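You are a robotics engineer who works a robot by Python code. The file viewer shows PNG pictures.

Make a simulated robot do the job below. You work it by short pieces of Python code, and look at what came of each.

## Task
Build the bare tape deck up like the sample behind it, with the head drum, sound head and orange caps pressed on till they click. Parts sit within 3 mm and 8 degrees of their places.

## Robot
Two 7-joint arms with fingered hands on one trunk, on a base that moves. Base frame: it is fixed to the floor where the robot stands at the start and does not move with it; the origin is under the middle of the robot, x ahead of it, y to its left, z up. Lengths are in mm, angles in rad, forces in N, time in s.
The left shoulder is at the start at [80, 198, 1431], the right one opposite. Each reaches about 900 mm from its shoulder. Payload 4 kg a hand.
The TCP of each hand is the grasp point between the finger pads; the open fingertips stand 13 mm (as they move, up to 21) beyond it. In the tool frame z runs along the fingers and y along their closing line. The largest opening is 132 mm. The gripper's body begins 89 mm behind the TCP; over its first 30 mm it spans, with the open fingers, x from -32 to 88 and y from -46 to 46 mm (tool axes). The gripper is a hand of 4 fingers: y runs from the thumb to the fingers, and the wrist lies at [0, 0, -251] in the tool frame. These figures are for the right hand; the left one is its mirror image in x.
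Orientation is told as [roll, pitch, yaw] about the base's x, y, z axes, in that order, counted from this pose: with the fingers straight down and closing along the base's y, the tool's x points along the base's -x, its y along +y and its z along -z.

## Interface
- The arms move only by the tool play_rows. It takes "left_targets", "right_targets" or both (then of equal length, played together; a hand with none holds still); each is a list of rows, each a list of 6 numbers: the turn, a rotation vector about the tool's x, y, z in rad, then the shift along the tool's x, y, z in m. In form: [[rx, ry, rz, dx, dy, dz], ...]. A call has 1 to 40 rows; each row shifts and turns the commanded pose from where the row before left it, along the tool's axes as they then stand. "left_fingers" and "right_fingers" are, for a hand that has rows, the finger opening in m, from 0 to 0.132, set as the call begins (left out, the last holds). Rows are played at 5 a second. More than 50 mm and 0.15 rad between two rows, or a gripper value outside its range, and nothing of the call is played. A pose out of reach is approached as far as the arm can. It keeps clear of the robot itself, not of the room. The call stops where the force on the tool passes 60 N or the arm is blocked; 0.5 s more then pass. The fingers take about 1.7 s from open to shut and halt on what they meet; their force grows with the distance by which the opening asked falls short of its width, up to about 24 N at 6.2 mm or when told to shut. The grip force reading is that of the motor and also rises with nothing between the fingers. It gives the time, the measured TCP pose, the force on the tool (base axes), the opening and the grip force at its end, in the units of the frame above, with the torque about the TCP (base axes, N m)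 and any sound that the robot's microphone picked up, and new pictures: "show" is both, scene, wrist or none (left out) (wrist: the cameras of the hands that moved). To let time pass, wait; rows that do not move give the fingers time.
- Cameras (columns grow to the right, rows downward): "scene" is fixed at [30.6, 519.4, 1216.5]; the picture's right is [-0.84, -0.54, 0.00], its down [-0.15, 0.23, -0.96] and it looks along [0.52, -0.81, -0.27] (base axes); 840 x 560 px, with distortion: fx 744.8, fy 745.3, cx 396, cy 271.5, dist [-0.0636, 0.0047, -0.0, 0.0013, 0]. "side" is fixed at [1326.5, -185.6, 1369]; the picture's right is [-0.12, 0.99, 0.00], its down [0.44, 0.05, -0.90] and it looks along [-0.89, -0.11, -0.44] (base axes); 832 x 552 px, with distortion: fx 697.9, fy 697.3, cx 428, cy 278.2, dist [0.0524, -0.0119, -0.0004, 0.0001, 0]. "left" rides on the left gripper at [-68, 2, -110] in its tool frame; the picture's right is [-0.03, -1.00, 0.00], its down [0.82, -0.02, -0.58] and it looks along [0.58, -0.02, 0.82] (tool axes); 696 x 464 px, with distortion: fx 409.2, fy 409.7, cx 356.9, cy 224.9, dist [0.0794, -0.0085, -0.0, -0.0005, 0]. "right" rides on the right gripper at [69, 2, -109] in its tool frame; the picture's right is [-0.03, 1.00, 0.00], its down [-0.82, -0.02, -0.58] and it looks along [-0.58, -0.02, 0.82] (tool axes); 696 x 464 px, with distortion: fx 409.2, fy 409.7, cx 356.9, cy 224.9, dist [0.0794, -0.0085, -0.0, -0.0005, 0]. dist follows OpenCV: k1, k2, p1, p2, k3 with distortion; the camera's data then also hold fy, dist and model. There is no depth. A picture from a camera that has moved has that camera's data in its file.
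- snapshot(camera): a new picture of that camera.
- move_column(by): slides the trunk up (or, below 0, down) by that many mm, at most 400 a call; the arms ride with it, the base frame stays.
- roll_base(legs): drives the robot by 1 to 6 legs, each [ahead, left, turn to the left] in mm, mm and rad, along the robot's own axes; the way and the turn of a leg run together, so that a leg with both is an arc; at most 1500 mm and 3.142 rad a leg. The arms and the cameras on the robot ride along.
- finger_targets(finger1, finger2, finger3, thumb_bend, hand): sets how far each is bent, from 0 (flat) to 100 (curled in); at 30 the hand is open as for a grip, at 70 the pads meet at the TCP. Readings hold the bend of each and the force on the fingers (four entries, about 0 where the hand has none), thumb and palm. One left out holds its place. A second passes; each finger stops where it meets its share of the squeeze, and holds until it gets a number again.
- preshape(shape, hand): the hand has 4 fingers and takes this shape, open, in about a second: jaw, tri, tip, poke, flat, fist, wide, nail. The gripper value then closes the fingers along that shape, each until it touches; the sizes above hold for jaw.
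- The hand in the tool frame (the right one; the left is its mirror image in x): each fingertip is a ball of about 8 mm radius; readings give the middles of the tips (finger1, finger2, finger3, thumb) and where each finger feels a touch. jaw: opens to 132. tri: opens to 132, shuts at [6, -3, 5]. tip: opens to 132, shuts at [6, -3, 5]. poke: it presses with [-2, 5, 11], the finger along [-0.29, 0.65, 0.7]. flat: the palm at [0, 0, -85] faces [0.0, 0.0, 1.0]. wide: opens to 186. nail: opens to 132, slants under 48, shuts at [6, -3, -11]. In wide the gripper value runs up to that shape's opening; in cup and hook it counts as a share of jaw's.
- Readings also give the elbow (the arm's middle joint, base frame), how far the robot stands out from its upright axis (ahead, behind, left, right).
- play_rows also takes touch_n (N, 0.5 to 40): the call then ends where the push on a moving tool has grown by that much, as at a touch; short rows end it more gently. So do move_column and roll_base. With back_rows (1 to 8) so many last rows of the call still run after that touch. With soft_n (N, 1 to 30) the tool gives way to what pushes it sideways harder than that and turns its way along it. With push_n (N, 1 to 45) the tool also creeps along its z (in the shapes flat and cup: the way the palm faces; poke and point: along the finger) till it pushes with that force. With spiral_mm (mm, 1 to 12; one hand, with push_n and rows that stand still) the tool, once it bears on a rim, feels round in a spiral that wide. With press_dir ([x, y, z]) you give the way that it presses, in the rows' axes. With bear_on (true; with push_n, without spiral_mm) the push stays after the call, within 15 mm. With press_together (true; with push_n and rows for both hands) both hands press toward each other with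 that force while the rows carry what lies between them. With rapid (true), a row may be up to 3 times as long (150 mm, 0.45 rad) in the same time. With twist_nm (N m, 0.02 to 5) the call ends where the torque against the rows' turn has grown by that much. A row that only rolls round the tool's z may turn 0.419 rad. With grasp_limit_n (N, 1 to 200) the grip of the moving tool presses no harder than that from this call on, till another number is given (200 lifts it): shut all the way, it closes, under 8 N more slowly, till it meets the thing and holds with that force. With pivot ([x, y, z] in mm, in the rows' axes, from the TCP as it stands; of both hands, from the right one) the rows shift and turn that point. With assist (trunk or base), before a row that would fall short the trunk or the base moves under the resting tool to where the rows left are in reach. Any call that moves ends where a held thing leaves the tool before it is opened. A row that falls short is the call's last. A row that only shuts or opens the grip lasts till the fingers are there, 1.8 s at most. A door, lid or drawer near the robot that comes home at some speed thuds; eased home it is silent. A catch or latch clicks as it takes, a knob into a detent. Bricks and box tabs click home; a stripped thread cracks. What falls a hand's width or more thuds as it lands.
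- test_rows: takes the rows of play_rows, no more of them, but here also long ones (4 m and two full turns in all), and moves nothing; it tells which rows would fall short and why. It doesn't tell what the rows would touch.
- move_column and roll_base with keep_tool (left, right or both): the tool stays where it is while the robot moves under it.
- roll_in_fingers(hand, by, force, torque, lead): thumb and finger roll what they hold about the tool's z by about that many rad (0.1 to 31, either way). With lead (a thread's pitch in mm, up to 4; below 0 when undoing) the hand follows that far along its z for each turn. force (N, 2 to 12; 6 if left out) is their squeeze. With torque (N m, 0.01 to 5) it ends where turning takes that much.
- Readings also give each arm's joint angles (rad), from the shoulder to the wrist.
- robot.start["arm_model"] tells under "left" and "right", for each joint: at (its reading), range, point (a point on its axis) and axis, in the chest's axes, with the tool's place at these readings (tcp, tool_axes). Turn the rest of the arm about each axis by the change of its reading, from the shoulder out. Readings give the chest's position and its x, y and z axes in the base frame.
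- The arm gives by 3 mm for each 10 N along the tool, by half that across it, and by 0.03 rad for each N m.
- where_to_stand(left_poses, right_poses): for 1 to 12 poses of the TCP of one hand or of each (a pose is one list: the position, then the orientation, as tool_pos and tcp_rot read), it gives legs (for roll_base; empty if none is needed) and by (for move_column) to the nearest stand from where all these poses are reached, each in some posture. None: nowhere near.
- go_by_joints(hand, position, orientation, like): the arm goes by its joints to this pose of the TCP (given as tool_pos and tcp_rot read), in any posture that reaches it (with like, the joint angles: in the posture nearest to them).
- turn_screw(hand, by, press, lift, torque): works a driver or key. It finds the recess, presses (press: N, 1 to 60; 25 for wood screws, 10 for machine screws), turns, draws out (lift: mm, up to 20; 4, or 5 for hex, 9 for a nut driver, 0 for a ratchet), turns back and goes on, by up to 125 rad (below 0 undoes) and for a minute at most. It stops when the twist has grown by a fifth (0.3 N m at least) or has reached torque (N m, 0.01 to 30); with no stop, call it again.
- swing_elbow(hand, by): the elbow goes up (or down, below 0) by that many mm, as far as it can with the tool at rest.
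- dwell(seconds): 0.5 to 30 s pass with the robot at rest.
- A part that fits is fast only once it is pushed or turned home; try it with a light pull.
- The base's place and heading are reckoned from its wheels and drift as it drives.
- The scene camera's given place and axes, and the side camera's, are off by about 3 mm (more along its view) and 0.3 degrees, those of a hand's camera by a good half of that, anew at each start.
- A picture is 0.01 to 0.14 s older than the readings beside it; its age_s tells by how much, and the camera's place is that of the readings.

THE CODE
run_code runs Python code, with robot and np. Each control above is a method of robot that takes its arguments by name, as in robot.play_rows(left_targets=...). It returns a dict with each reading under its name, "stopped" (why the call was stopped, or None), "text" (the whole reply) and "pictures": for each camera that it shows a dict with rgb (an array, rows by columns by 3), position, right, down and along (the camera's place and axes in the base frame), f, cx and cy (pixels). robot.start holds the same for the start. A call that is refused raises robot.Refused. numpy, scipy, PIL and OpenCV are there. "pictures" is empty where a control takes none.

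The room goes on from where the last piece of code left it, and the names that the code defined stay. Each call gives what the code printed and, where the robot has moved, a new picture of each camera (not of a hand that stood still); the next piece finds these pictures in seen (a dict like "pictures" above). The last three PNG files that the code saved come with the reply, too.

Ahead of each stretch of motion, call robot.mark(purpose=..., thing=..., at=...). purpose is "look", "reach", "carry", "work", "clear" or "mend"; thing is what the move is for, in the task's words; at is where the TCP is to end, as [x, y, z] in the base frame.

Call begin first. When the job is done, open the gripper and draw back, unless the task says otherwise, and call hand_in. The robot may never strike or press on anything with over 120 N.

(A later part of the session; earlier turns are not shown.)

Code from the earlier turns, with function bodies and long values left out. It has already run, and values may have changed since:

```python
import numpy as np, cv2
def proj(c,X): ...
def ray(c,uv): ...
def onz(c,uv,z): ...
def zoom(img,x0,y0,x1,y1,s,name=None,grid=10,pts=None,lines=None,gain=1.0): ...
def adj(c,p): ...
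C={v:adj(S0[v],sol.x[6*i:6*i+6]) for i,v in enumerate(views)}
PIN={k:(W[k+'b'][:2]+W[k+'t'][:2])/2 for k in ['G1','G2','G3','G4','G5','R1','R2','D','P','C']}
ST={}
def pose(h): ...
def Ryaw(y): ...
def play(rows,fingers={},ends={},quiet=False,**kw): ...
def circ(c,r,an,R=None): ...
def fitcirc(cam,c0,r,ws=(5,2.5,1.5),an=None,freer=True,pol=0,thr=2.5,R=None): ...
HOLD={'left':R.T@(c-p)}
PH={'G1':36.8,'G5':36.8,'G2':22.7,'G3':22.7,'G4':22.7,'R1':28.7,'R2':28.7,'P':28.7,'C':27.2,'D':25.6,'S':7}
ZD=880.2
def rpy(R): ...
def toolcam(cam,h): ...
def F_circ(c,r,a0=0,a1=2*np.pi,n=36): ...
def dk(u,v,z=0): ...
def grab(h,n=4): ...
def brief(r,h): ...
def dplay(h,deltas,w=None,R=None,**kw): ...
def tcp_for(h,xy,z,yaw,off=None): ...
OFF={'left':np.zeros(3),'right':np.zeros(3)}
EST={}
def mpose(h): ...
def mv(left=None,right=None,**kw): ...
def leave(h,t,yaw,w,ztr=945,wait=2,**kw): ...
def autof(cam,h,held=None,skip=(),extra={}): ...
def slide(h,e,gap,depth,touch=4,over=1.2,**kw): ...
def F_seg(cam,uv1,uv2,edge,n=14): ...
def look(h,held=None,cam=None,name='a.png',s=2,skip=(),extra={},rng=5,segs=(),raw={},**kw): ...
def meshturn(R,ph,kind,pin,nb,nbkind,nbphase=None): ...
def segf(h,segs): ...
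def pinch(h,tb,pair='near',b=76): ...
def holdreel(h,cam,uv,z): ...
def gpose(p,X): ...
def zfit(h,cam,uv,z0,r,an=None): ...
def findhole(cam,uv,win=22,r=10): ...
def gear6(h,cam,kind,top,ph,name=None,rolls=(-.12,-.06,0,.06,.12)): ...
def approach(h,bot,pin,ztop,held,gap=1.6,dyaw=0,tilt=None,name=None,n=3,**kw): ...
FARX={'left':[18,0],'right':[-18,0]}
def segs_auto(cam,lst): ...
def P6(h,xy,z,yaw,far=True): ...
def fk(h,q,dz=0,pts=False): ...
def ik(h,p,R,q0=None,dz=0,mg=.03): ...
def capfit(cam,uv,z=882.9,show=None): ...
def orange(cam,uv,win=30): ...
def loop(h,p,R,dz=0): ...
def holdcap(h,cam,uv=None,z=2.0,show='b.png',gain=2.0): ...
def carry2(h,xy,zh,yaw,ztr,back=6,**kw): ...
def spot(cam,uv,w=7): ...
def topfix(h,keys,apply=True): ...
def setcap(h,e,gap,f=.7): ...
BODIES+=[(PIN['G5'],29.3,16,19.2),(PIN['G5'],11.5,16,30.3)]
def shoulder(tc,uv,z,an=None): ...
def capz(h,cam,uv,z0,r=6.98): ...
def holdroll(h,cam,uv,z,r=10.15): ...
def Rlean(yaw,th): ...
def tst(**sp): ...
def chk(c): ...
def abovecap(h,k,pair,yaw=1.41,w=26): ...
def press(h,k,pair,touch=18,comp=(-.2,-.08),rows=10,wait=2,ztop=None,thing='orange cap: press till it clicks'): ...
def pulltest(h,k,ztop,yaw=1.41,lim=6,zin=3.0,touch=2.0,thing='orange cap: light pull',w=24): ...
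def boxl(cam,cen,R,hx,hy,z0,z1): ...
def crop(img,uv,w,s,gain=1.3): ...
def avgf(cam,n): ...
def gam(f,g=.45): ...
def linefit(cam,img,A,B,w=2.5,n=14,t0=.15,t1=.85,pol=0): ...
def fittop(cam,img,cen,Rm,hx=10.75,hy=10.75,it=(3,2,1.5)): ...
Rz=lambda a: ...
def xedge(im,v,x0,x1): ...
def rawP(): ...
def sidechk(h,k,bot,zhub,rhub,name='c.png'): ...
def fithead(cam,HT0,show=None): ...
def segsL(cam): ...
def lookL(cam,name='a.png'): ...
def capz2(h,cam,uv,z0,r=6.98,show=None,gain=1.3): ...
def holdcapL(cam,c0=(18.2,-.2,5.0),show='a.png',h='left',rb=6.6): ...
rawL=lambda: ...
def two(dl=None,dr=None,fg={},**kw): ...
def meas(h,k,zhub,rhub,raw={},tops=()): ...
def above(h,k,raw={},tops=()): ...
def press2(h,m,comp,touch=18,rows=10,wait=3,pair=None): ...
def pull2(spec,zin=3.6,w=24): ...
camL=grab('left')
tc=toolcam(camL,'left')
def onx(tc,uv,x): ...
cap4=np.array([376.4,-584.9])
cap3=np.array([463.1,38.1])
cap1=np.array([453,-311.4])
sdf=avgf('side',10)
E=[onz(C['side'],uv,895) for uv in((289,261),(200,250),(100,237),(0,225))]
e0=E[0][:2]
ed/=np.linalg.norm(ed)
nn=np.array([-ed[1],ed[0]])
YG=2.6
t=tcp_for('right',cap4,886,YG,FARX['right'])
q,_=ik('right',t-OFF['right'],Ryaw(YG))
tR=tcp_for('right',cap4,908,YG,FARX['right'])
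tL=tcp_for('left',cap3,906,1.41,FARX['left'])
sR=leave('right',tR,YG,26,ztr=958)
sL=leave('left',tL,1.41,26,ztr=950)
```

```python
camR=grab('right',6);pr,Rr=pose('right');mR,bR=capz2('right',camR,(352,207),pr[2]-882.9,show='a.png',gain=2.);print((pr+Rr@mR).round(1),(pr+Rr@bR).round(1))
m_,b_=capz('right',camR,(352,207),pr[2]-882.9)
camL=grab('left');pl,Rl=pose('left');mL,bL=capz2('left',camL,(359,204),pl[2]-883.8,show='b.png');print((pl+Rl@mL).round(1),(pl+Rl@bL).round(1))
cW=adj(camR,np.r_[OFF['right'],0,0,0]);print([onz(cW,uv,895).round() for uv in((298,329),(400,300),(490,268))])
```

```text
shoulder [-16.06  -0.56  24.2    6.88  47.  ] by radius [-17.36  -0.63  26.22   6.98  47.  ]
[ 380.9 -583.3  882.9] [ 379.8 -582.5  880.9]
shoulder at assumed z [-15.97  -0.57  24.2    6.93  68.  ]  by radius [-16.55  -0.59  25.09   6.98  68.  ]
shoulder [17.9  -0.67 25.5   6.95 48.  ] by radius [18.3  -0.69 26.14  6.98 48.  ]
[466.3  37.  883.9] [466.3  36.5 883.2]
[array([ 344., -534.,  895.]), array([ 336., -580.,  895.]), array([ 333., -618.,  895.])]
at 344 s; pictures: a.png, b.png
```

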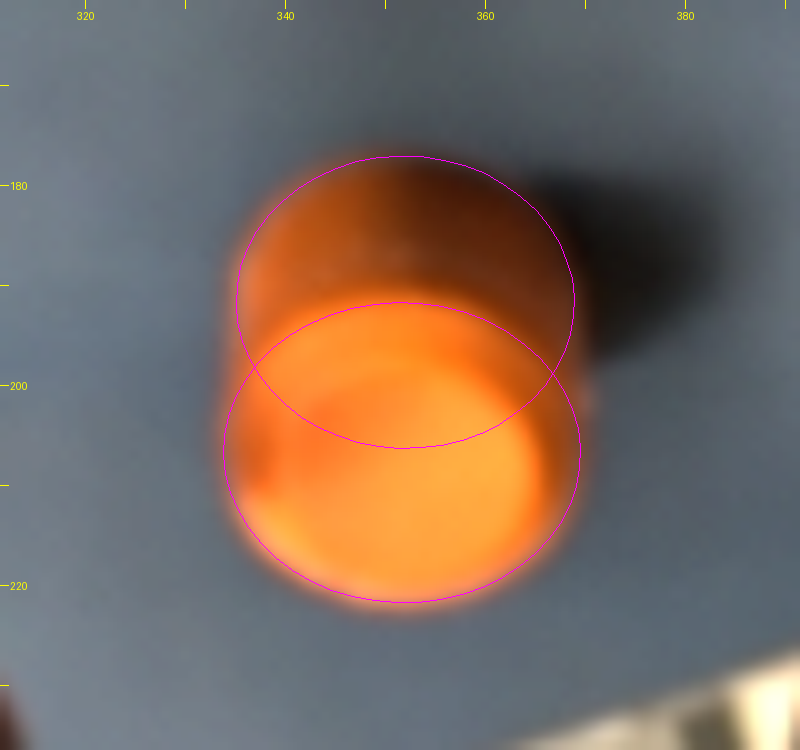

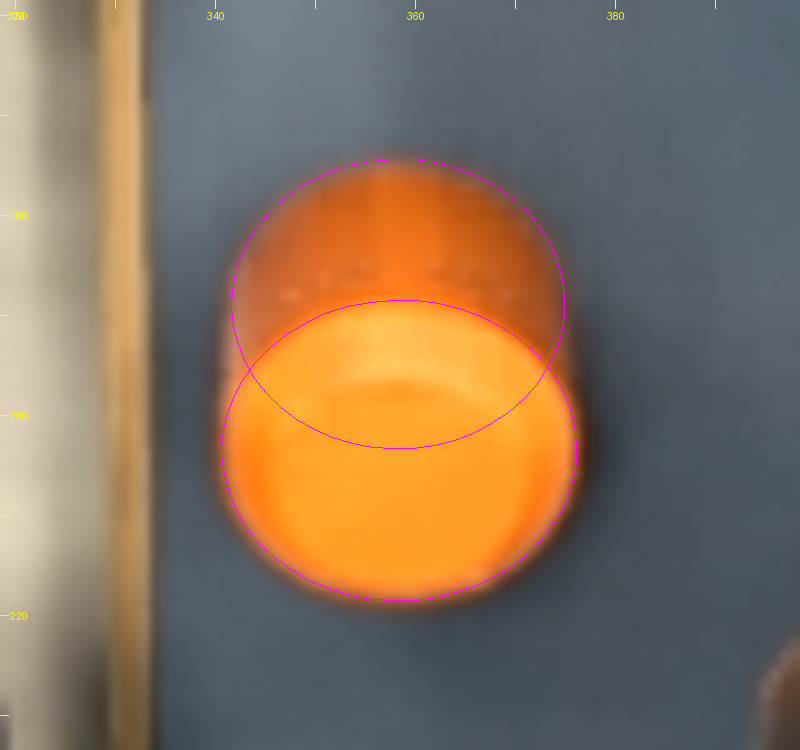

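```python
EST.clear();pl,Rl=mpose('left');pr,Rr=mpose('right')
tl_=pl+Rl@[0,-.8,21.0];tr_=pr+Rr@[1.2,-.7,20.0]
robot.mark(purpose='reach',thing='fingers down around two orange caps',at=(tr_-OFF['right']).tolist())
r=mv(left=dict(wps=[tl_],yaw=1.41,n=6),right=dict(wps=[tr_],yaw=YG,n=6),touch_n=3.5)
camR=grab('right',6);m,b=capz('right',camR,(353,242),3.5);m,b=capz2('right',camR,(353,240),3.5,show='a.png',gain=2)
camL=grab('left');m,b=capz2('left',camL,(356,240),3.5)
```

```text
left t 345.6 stopped: None tool_pos=[469.6, 54.2, 888.5] contact_force=[1.1, -0.1, -0.5] ft_torque=[0.02, -0.04, 0.03] width=26.8 grasp_force=0.0 finger forces=[0.1, 0.0, 0.1, 0.0, 0.0, 0.0]
   tips [[-18.1, 22.0, 5.0], [18.5, 21.3, 5.5], [18.0, -21.5, 5.4], [-19.7, -20.6, 5.4]] read+off-aim [ 0.3  -0.41  1.5 ] j [ 0.52 -0.67  0.91  1.59  2.3   2.31 -1.25]
right t 345.6 stopped: None tool_pos=[397.2, -595.1, 888.5] contact_force=[0.3, -0.3, 0.0] ft_torque=[0.02, -0.01, -0.02] width=26.7 grasp_force=0.0 finger forces=[0.0, 0.1, 0.1, 0.1, 0.0, 0.0]
   tips [[19.0, 21.0, 5.3], [-18.0, 20.8, 5.2], [-17.5, -20.9, 4.8], [18.7, -20.2, 4.9]] read+off-aim [ 1.5  -3.04  2.7 ] j [ 0.31 -0.38  0.95  1.24  2.32  2.27 -2.44]
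shoulder at assumed z [-17.43  -0.83   4.8    6.89  70.  ]  by radius [-18.63  -0.9    6.35   6.98  70.  ]
shoulder [-17.43  -0.82   4.8    6.89  47.  ] by radius [-18.57  -0.88   6.29   6.98  47.  ]
shoulder [17.67  0.16  4.8   6.96 48.  ] by radius [17.94  0.15  5.17  6.98 48.  ]
at 346 s; pictures: scene, right, left, side, a.png
```

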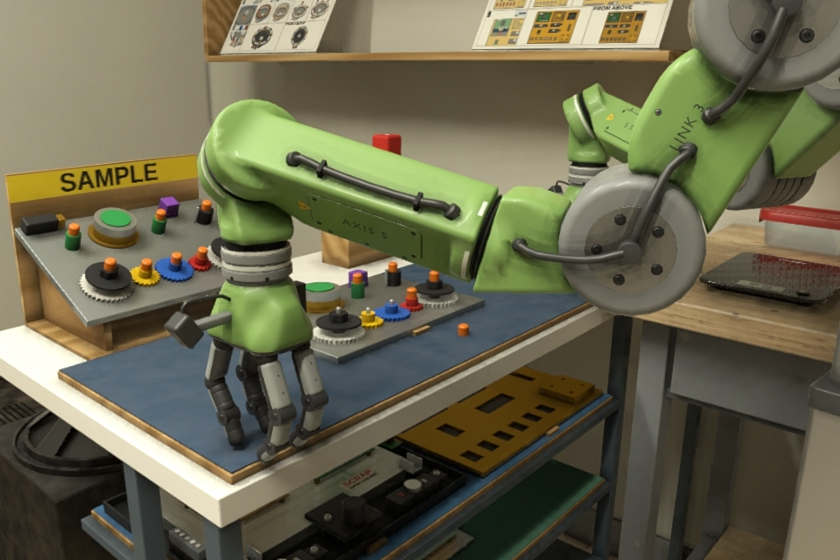

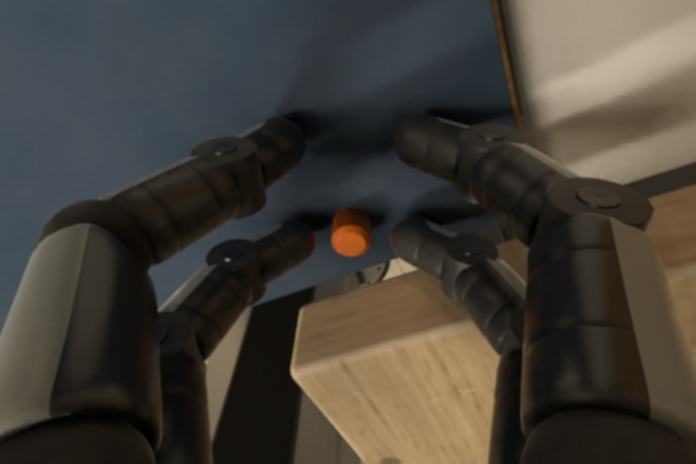

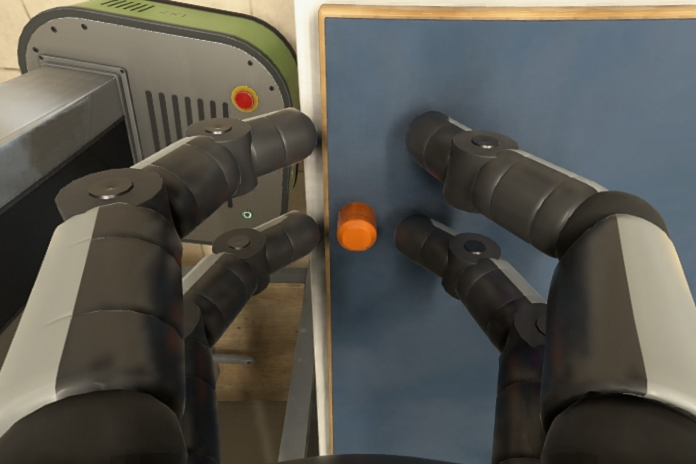

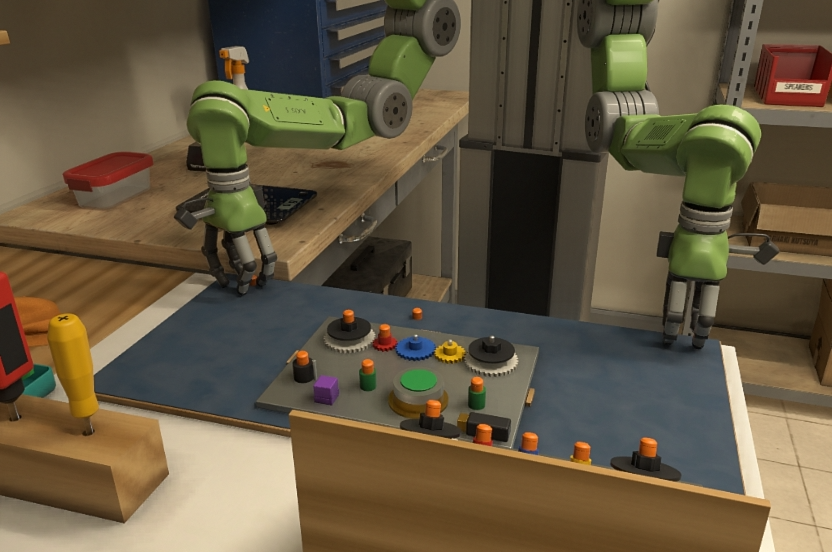

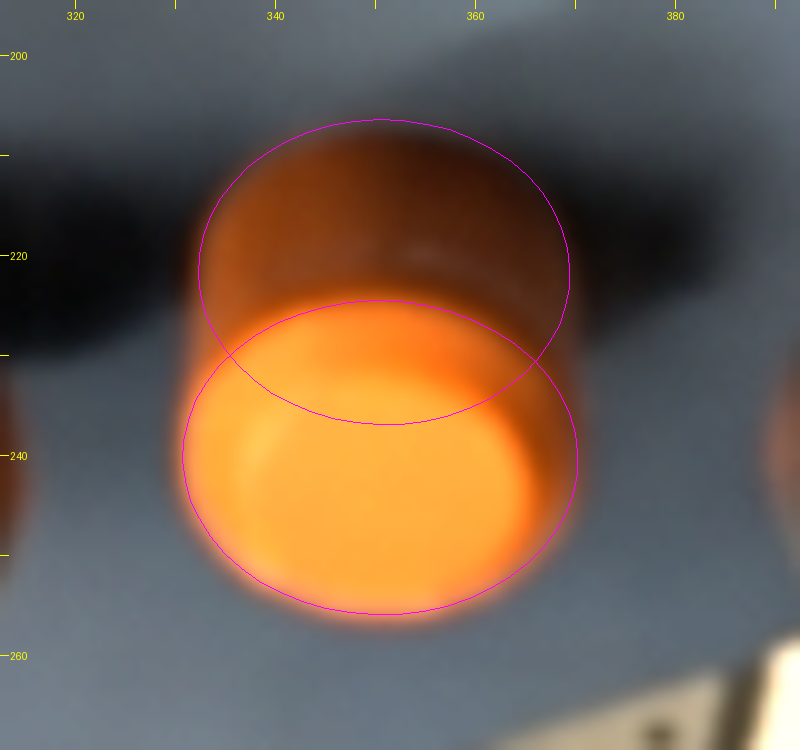

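```python
EST.clear();R=Ryaw(YG);z0=pose('right')[0][2];d=R@[-.6,-.9,.7]
robot.mark(purpose='reach',thing='grip two orange caps',at=(pose('right')[0]+[0,0,-2]).tolist())
r=dplay('right',[d]+[[0,0,-.5]]*7+[[0,0,.5]],R=R,touch_n=1.5,back_rows=1);print('down',z0-pose('right')[0][2])
camR=grab('right',6);m,b=capz('right',camR,(353,244),3.5)
camL=grab('left');m2,b2=capz2('left',camL,(356,240),3.5);print(ST['left_finger forces'],ST['right_finger forces'])
```

```text
t 347.5 stopped: None tool_pos=[395.9, -592.1, 886.3] contact_force=[0.3, 0.1, 0.3] ft_torque=[0.03, 0.02, 0.0] width=26.8 grasp_force=0.1 finger forces=[0.1, 0.0, 0.1, 0.1, 0.0, 0.1]
  >> a touch in row 6; it went on from row 9 
down 2.2000000000000455
shoulder at assumed z [-16.98   0.27   4.8    6.97  69.  ]  by radius [-17.05   0.26   4.89   6.98  69.  ]
shoulder [17.57 -0.32  4.8   6.95 48.  ] by radius [17.89 -0.33  5.23  6.98 48.  ]
[0.1, 0.1, 0.0, 0.0, 0.1, 0.1] [0.1, 0.0, 0.1, 0.1, 0.0, 0.1]
at 348 s; pictures: scene, side
```

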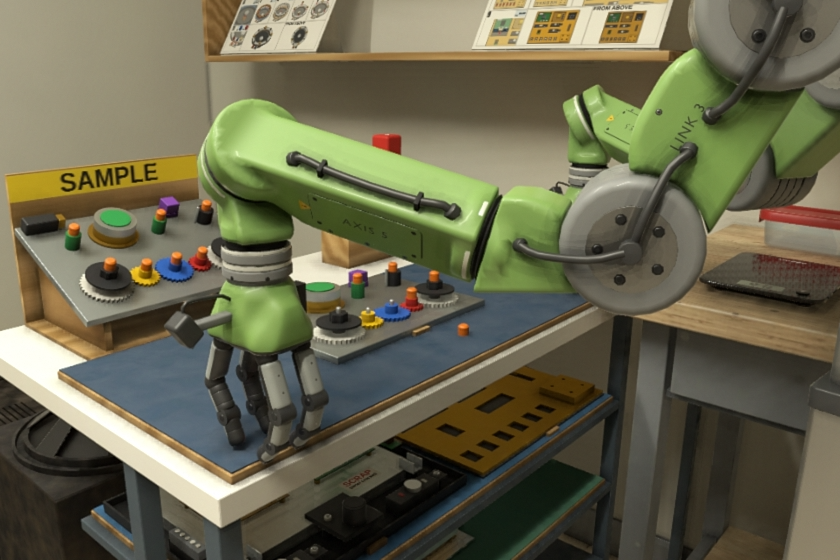

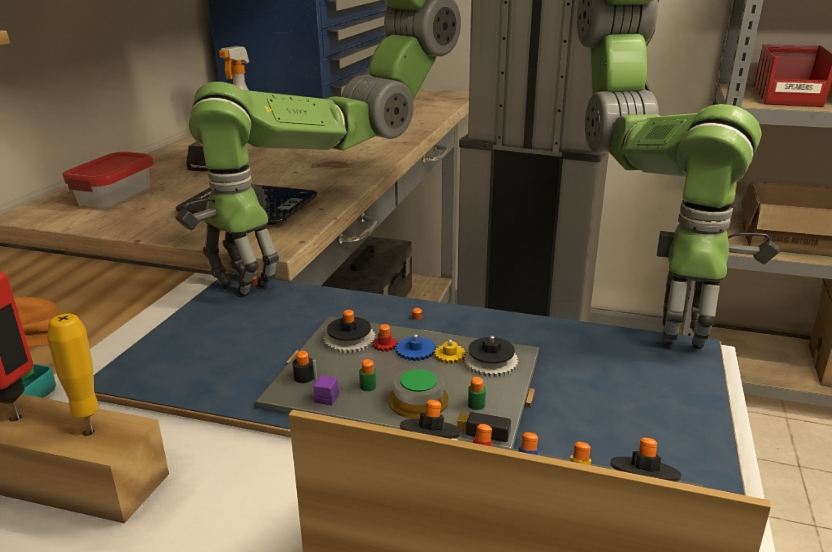

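```python
r=play({'right':[[0.]*6],'left':[[0.]*6]},{'right':0,'left':0},quiet=True,grasp_limit_n=9)
for h in('left','right'):brief(r,h);print(ST[h+'_fingertips'])
camR=grab('right',6);botR=holdcapL(camR,c0=(-17.3,0,4.9),h='right',show='b.png')
camL=grab('left');botL=holdcapL(camL,c0=(18.,0,5.2),show='a.png')
```

```text
t 349.2 stopped: None tool_pos=[469.4, 54.2, 888.6] contact_force=[-0.1, 0.1, -0.6] ft_torque=[0.02, 0.02, 0.01] width=3.8 grasp_force=9.2 finger forces=[0.0, 8.4, 8.8, 0.0, 0.1, 0.0]
  >> left_mean force [0.05, -0.05, 0.03]
  >> left_touch [None, [18.2, 7.1, 5.8], [18.7, -6.3, 5.1], None]
[[-17.6, 5.3, 3.3], [18.0, 12.3, 5.3], [17.5, -12.2, 4.7], [-19.5, -5.6, 3.9]]
t 349.2 stopped: None tool_pos=[395.9, -591.8, 886.2] contact_force=[0.1, 1.0, 0.7] ft_torque=[0.0, 0.0, 0.01] width=0.8 grasp_force=9.5 finger forces=[0.1, 6.5, 6.5, 0.0, 0.0, 0.0]
  >> right_mean force [-0.3, -0.07, 0.62]
  >> right_touch [None, [-17.3, 5.4, 4.7], [-17.1, -7.7, 5.1], None]
[[17.6, 6.7, 5.0], [-17.8, 12.5, 4.9], [-18.4, -12.6, 5.0], [17.7, -3.7, 4.9]]
shoulder [-16.57  -0.91   4.9 ] 39 base [-16.2   -1.18  16.2 ] 21 lean deg [ 1.9 -1.4]
shoulder [18.51 -0.24  5.2 ] 40 base [18.22 -0.26 16.5 ] 28 lean deg [-1.5 -0.1]
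at 349 s; pictures: scene, right, left, side, b.png, a.png
```

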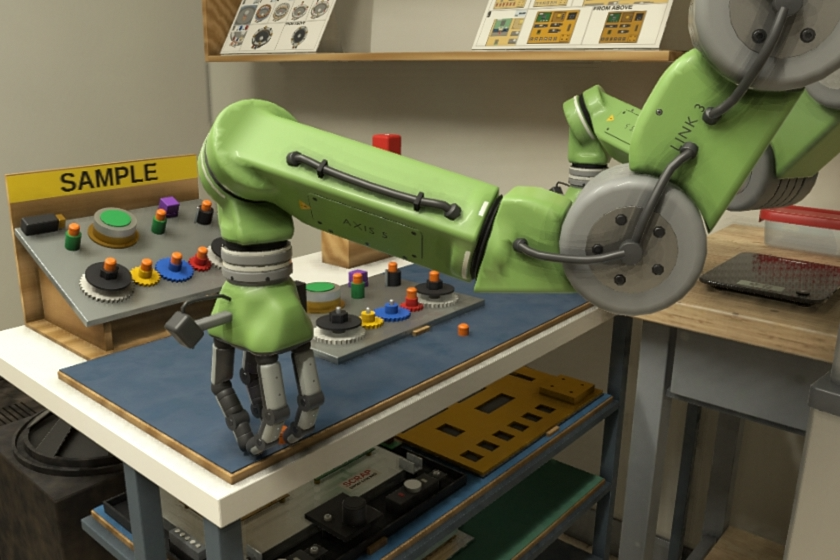

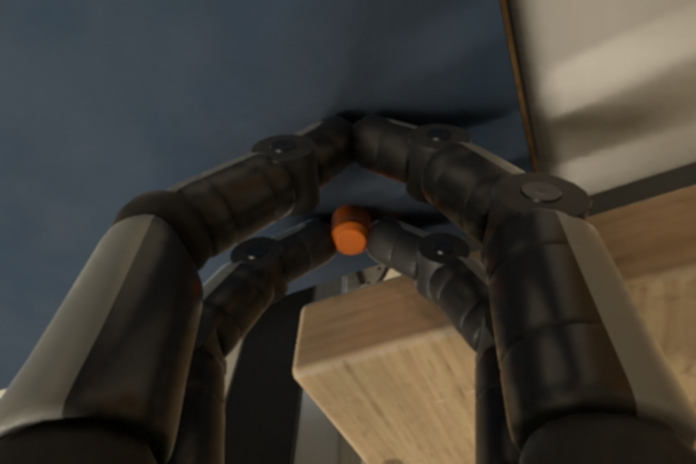

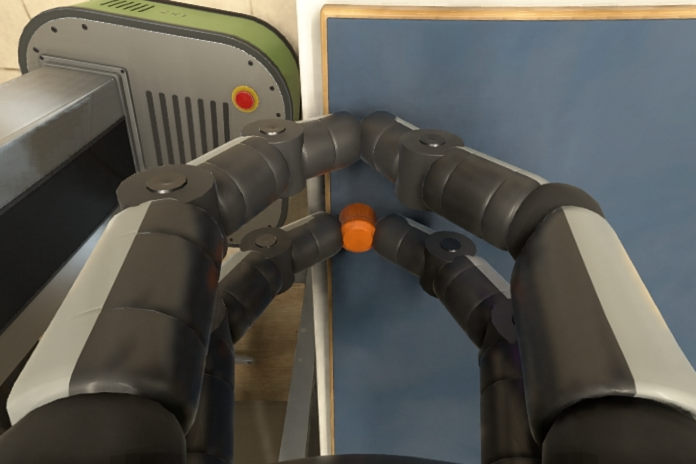

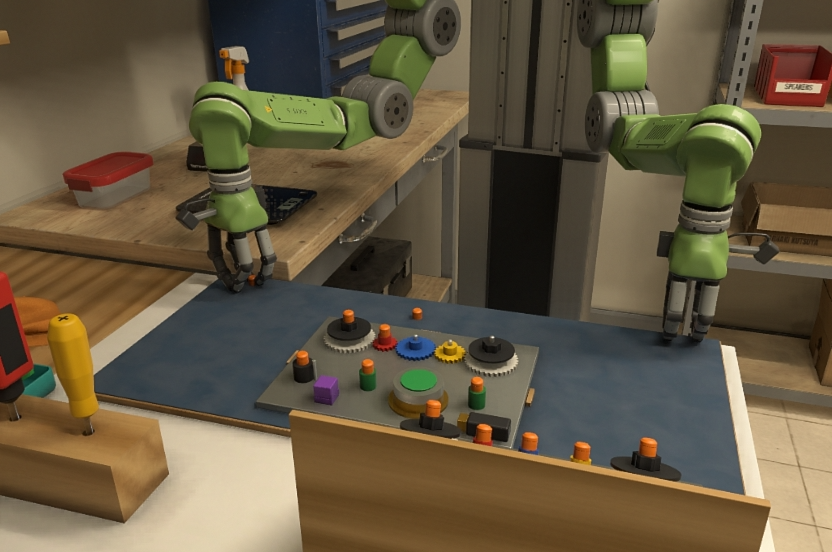

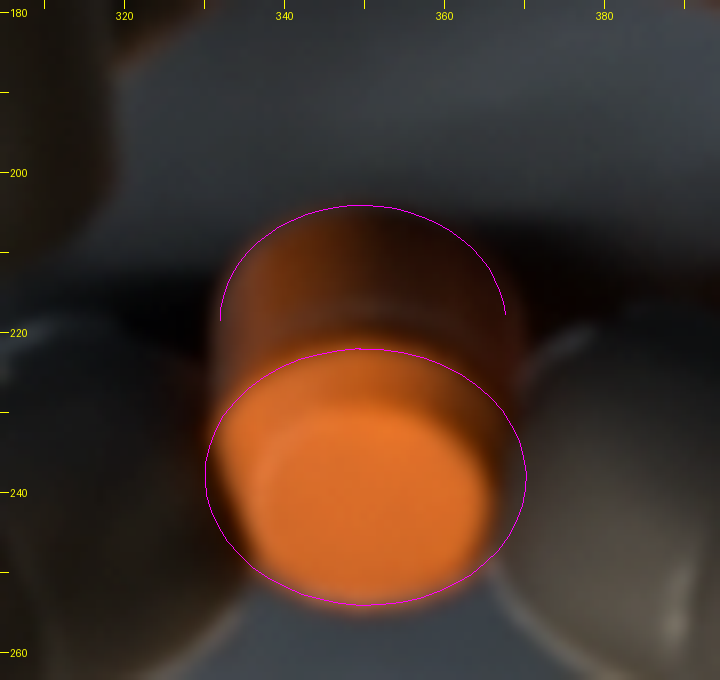

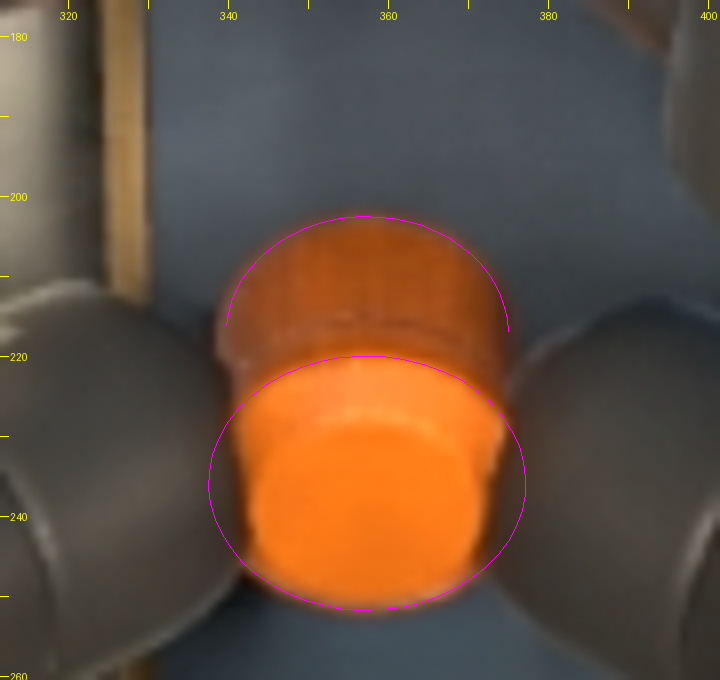

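```python
EST.clear();HOLD['right']=np.array([-16.5,-.9,3.6])
sR,tR=carry2('right',PIN['G3'],ZD+23.2+5.5+16.2,YG,956)
pl=mpose('left')[0];sL=dict(wps=[np.r_[pl[:2],950],[520,-55,950]],yaw=1.41,n=12)
if tst(left=sL,right=sR):
    robot.mark(purpose='carry',thing='orange cap to the blue gear pin (left hand brings the next cap)',at=(tR-OFF['right']).tolist())
    mv(left=sL,right=sR)
    camR=grab('right',6);botR=holdcapL(camR,c0=(-16.6,-.9,4.9),h='right',show='b.png')+[-.3,0,0]
    cR=look('right',held=[(8,0,13)],cam=camR,name='a.png');p,R=EST['right'];b=p+R@botR;print('R e',PIN['G3']-b[:2],'gap',b[2]-ZD-23.2)
```

```text
14 every row is in reach
left t 353.3 stopped: None tool_pos=[523.3, -55.6, 948.3] contact_force=[0.9, -1.0, 0.5] ft_torque=[-0.01, -0.01, 0.01] width=3.8 grasp_force=8.8 finger forces=[0.0, 8.6, 8.6, 0.0, 0.1, 0.0]
  >> left_touch [None, [17.7, 7.5, 5.3], [19.2, -7.3, 4.4], None]
   tips [[-17.6, 5.3, 3.3], [18.0, 12.3, 5.3], [17.5, -12.2, 4.7], [-19.5, -5.6, 3.9]] read+off-aim [ 0.7 -0.1 -2.5] j [ 0.14 -0.5   1.01  1.52  1.98  2.71 -1.18]
right t 353.3 stopped: None tool_pos=[572.4, -306.5, 924.3] contact_force=[-0.3, -0.5, 0.0] ft_torque=[0.01, 0.04, -0.01] width=0.9 grasp_force=9.1 finger forces=[0.0, 7.8, 7.7, 0.0, 0.0, 0.1]
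  >> right_touch [None, [-18.3, 6.6, 5.2], [-17.5, -6.9, 4.9], None]
   tips [[17.6, 6.7, 5.0], [-17.8, 12.5, 4.9], [-17.9, -11.0, 4.6], [17.7, -3.7, 4.9]] read+off-aim [-1.98  0.23 -0.8 ] j [-0.45  0.18  0.7   0.95  2.29  2.32 -1.7 ]
shoulder [-15.9   -0.64   4.9 ] 32 base [-15.28  -0.7   16.2 ] 19 lean deg [ 3.2 -0.3]
coarse [ 0.5 -2.5  0. ]
locate [ 0.39 -0.06 -0.33] [ 0.11 -0.17  0.16] {'eN': '7/8'}
right TCP in map [ 570.09 -306.33  924.32] rpy mrad [   4.    1. 2599.] map-read [-2.31  0.17  0.02]
R e [ 0.42 -0.72] gap 4.704907754393776
at 353 s; pictures: scene, right, left, side, b.png, a.png
```

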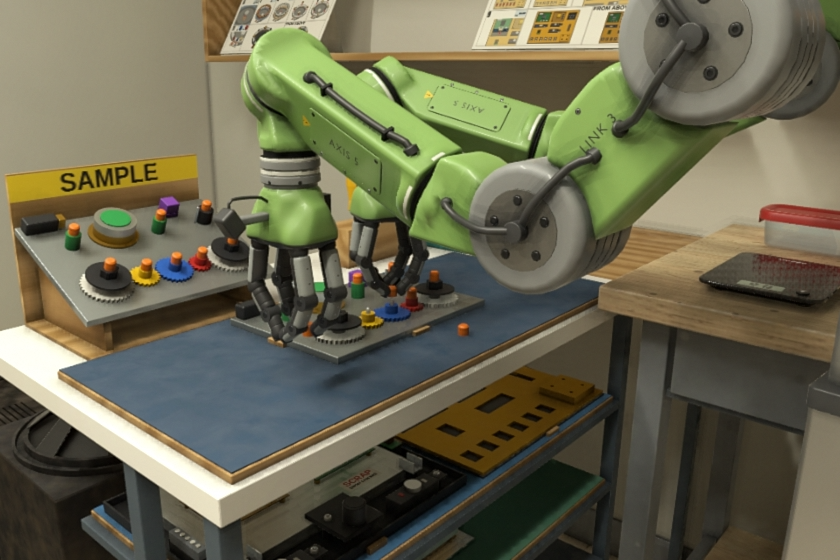

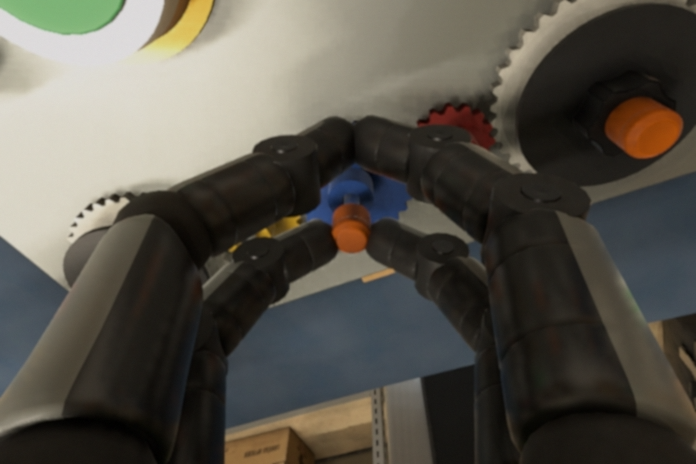

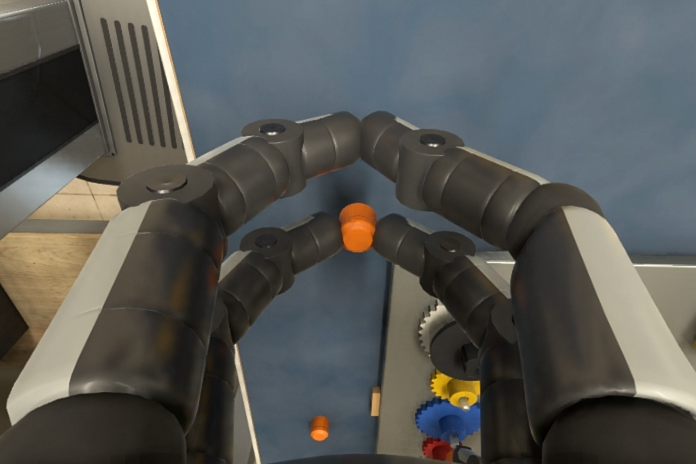

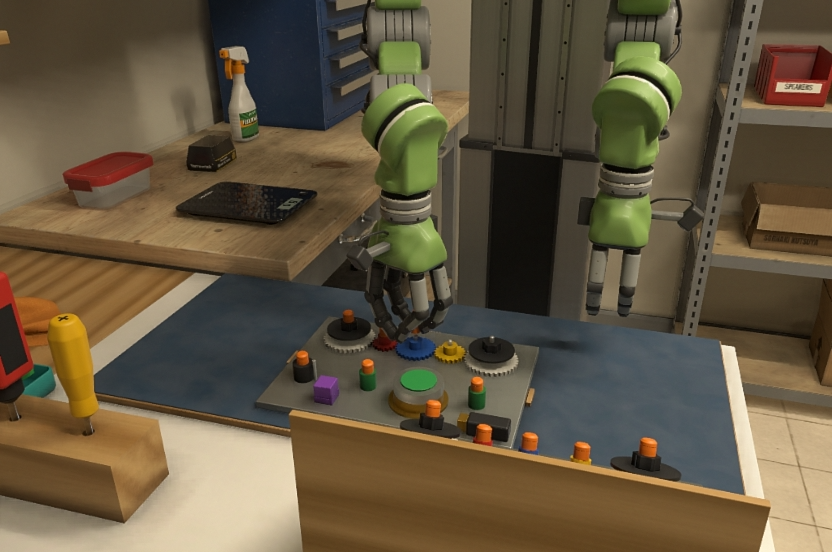

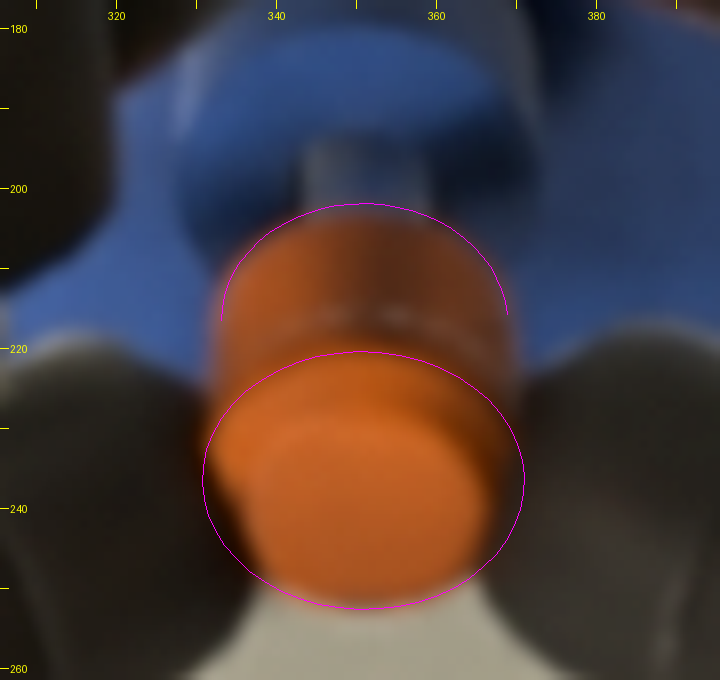

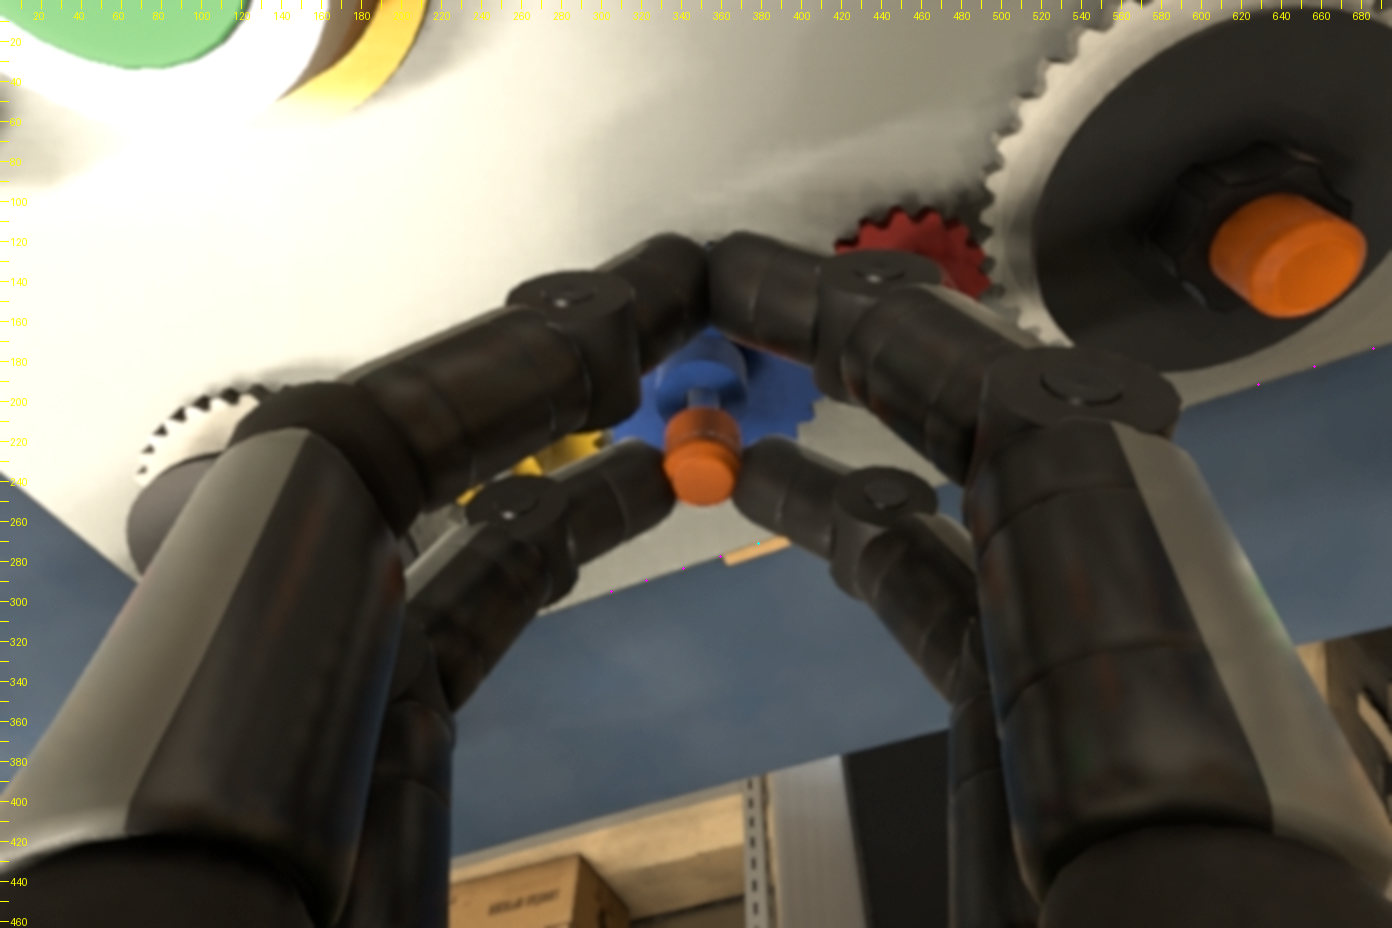

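```python
def rawG(cam):
    return {'fl5':F_circ(np.r_[PIN['G5'],ZD+19.2],29.3,0,3.3,24),'cap5':F_circ(np.r_[PIN['G5'],ZD+41.1],6.95,3.2,6.0,12),'disc':F_circ(np.r_[PIN['D'],ZD+29.5],21.1,2.2,4.2,12),'fl1':F_circ(np.r_[PIN['G1'],ZD+19.2],29.3,.3,1.4,8)}
cR=look('right',held=[(8,0,13)],cam=camR,name='a.png',raw=rawG(camR),segs=[((3,238),(64,286),'L'),((275,305),(355,280),'N'),((600,199),(690,172),'N')],rng=3)
p,R=EST['right'];b=p+R@botR;print('R e',PIN['G3']-b[:2],'gap',b[2]-ZD-23.2)
o=fitcirc(cR,np.r_[PIN['G3'],ZD+16],9.1,ws=(3,2,1.5),an=(YG-np.pi)+np.linspace(-1.9,1.9,40),thr=1.);print('hub',(o[0][:2]-PIN['G3']).round(2),o[1:])
an=np.linspace(0,6.29,40)
zoom(gam(avgf('right',12),.7),316,165,386,235,12,'b.png',gain=1.6,lines=[proj(cR,circ(np.r_[PIN['G3'],ZD+z],r_,an)) for z,r_ in((16,2.75),(23.2,1.5),(16,9.1))])
sidechk('right','G3',botR,16,9.1,'c.png')
```

```text
coarse [ 0.  -1.5  0. ]
locate [ 0.96 -1.02 -0.6 ] [-1.27  6.09  1.53] {'eN': '7/7', 's0L': '14/14', 's1N': '14/14', 's2N': '14/14', 'fl5': '14/24', 'cap5': '7/12', 'disc': '7/12', 'fl1': '8/8'}
right TCP in map [ 570.81 -306.34  924.38] rpy mrad [   8.   -4. 2600.] map-read [-1.59  0.16  0.08]
R e [-0.19 -0.67] gap 4.834999750521934
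hub [0.63 0.82] (np.float64(8.912527299679619), 38, 40)
at 353 s; pictures: a.png, b.png, c.png
```

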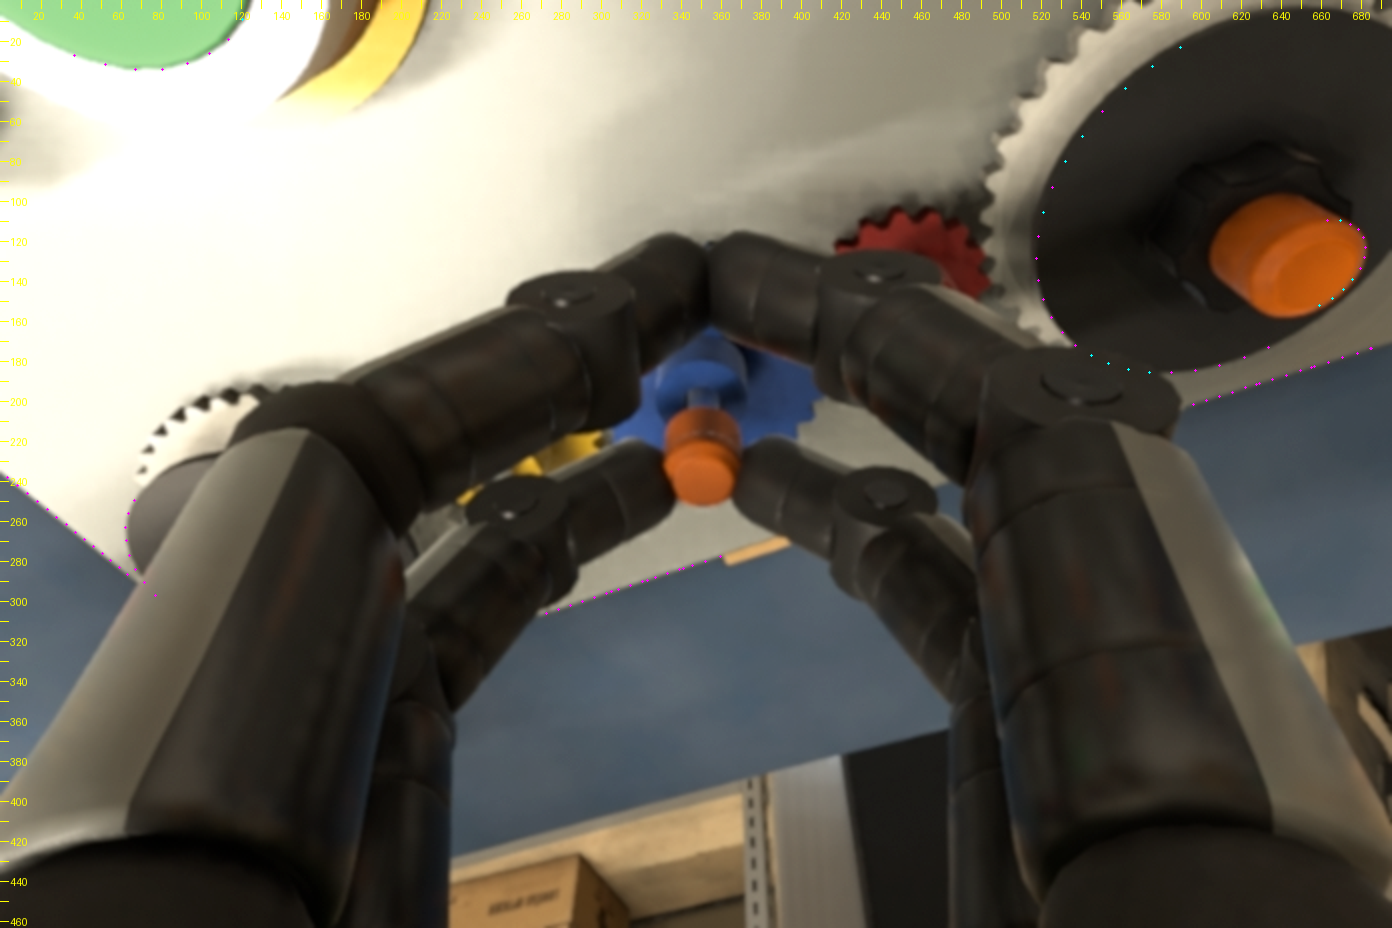

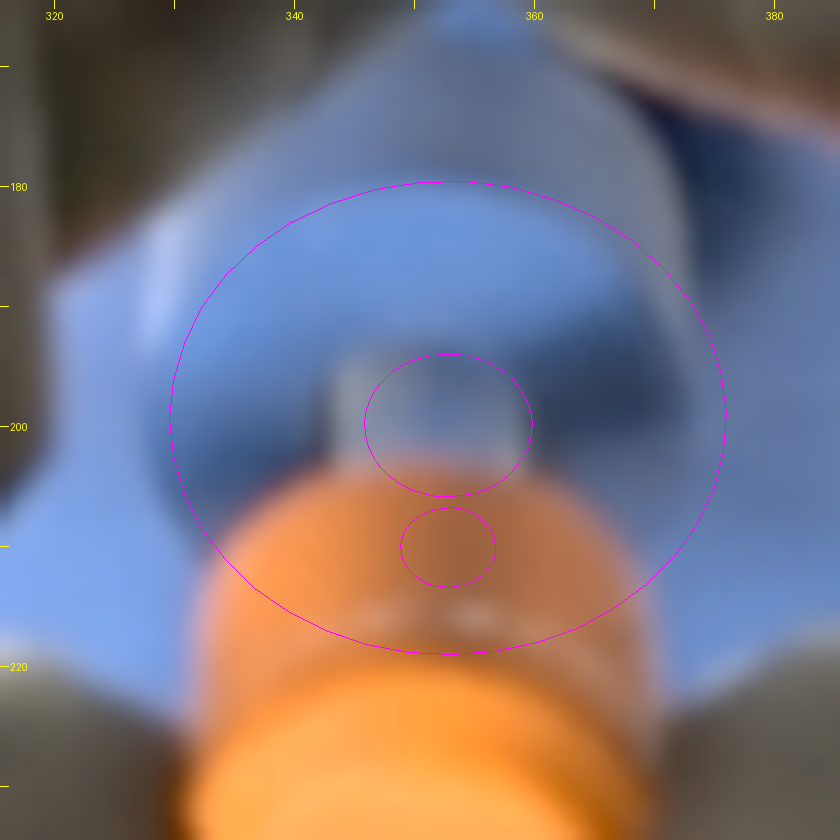

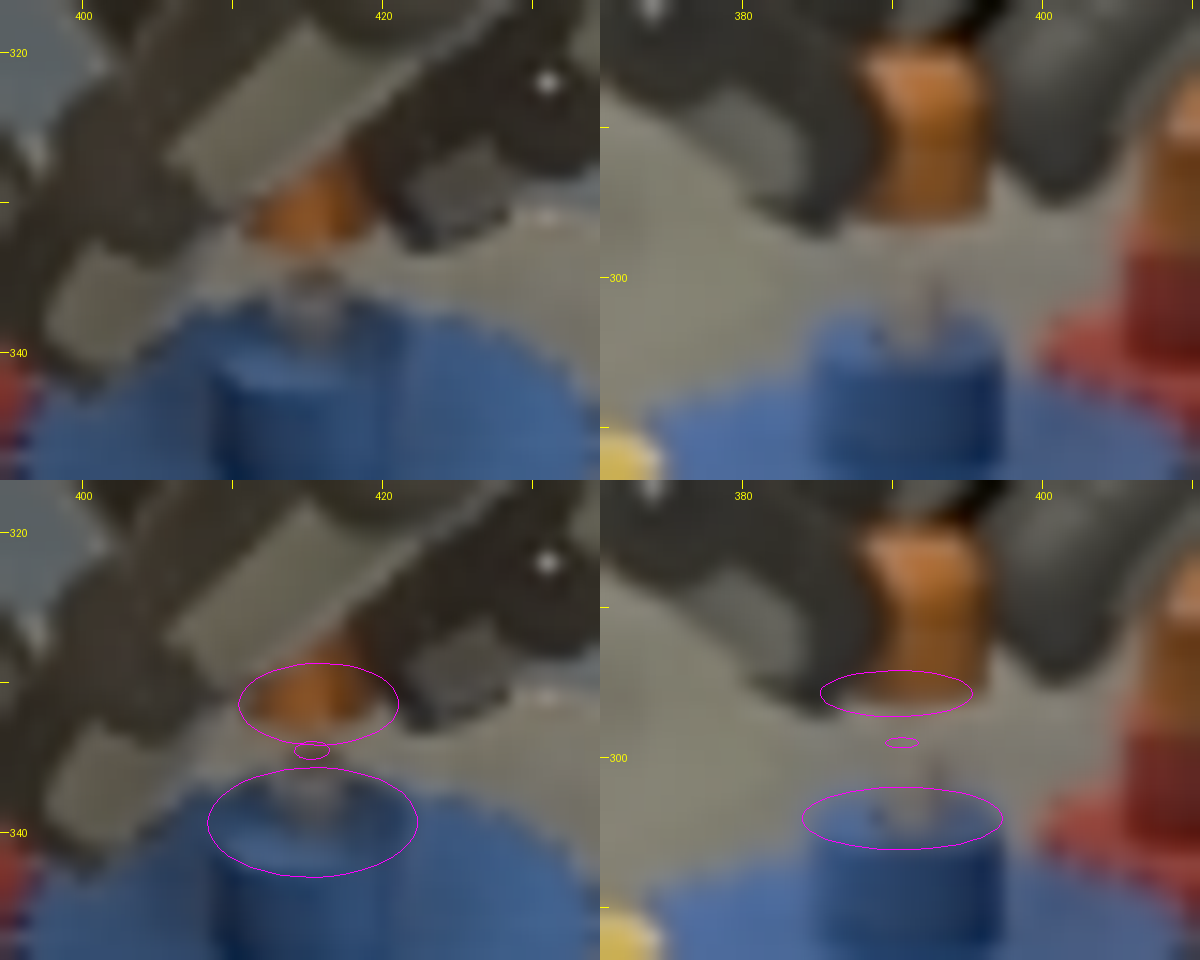

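```python
def measG(k,name='b.png',c0=(-16.,-.7,4.9),segs=None,raw=None):
    cam=grab('right',6);bot=holdcapL(cam,c0=c0,h='right',show=None)
    c0_=adj(cam,np.r_[OFF['right'],0,0,0]);P_=lambda u,v:tuple(proj(c0_,dk(u,v))[0])
    c=look('right',held=[(8,0,13)],cam=cam,name=None,raw=raw if raw is not None else rawG(cam),segs=segs or [((3,238),(64,286),'L'),((275,305),(355,280),'N'),((600,199),(690,172),'N')],rng=3)
    p,R=EST['right'];b=p+R@bot;o=fitcirc(c,np.r_[PIN[k],ZD+16],9.0,ws=(3,2,1.5),an=(YG-np.pi)+np.linspace(-1.9,1.9,40),thr=1.,freer=False)
    print('e map',(PIN[k]-b[:2]).round(2),'e hub',(o[0][:2]-b[:2]).round(2),o[2],'gap',round(b[2]-ZD-23.2,1));an=np.linspace(0,6.29,40)
    if name:zoom(gam(avgf('right',12),.7),316,165,386,245,11,name,gain=1.6,lines=[proj(c,circ(np.r_[PIN[k],ZD+z],r_,an)) for z,r_ in((16,2.75),(16,9.1))]+[proj(c,circ(b,6.6,an))])
    return bot
robot.mark(purpose='carry',thing='orange cap onto the blue gear pin',at=(pose('right')[0]+[.6,0,-11]).tolist())
two(None,[[.2,0,-1.15]]*3)
botR=measG('G3');sidechk('right','G3',botR,16,9.1,'c.png')
```

```text
right t 354.4 stopped: None tool_pos=[573.8, -305.1, 920.4] contact_force=[0.5, -0.7, 0.1] ft_torque=[-0.05, -0.01, -0.01] width=0.9 grasp_force=9.0 finger forces=[0.1, 7.8, 7.7, 0.0, 0.0, 0.1]
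  >> right_touch [None, [-18.0, 5.7, 3.9], [-17.1, -7.7, 5.7], None]
   moved [ 1.4  1.4 -3.9]
shoulder [-15.89  -0.58   4.9 ] 32 base [-15.39  -0.69  16.2 ] 23 lean deg [ 2.5 -0.5]
coarse [-1. -2.  0.]
locate [-0.67 -1.95 -0.29] [ 0.75  2.22 -1.29] {'eN': '7/8', 's0L': '13/14', 's1N': '14/14', 's2N': '14/14', 'fl5': '7/24', 'cap5': '2/12', 'disc': '6/12', 'fl1': '0/8'}
right TCP in map [ 571.6  -305.91  921.11] rpy mrad [   4.   -1. 2598.] map-read [-2.2  -0.81  0.71]
e map [-1.23 -1.05] e hub [-1.16 -0.53] 32 gap 1.5
at 354 s; pictures: scene, right, side, b.png, c.png
```

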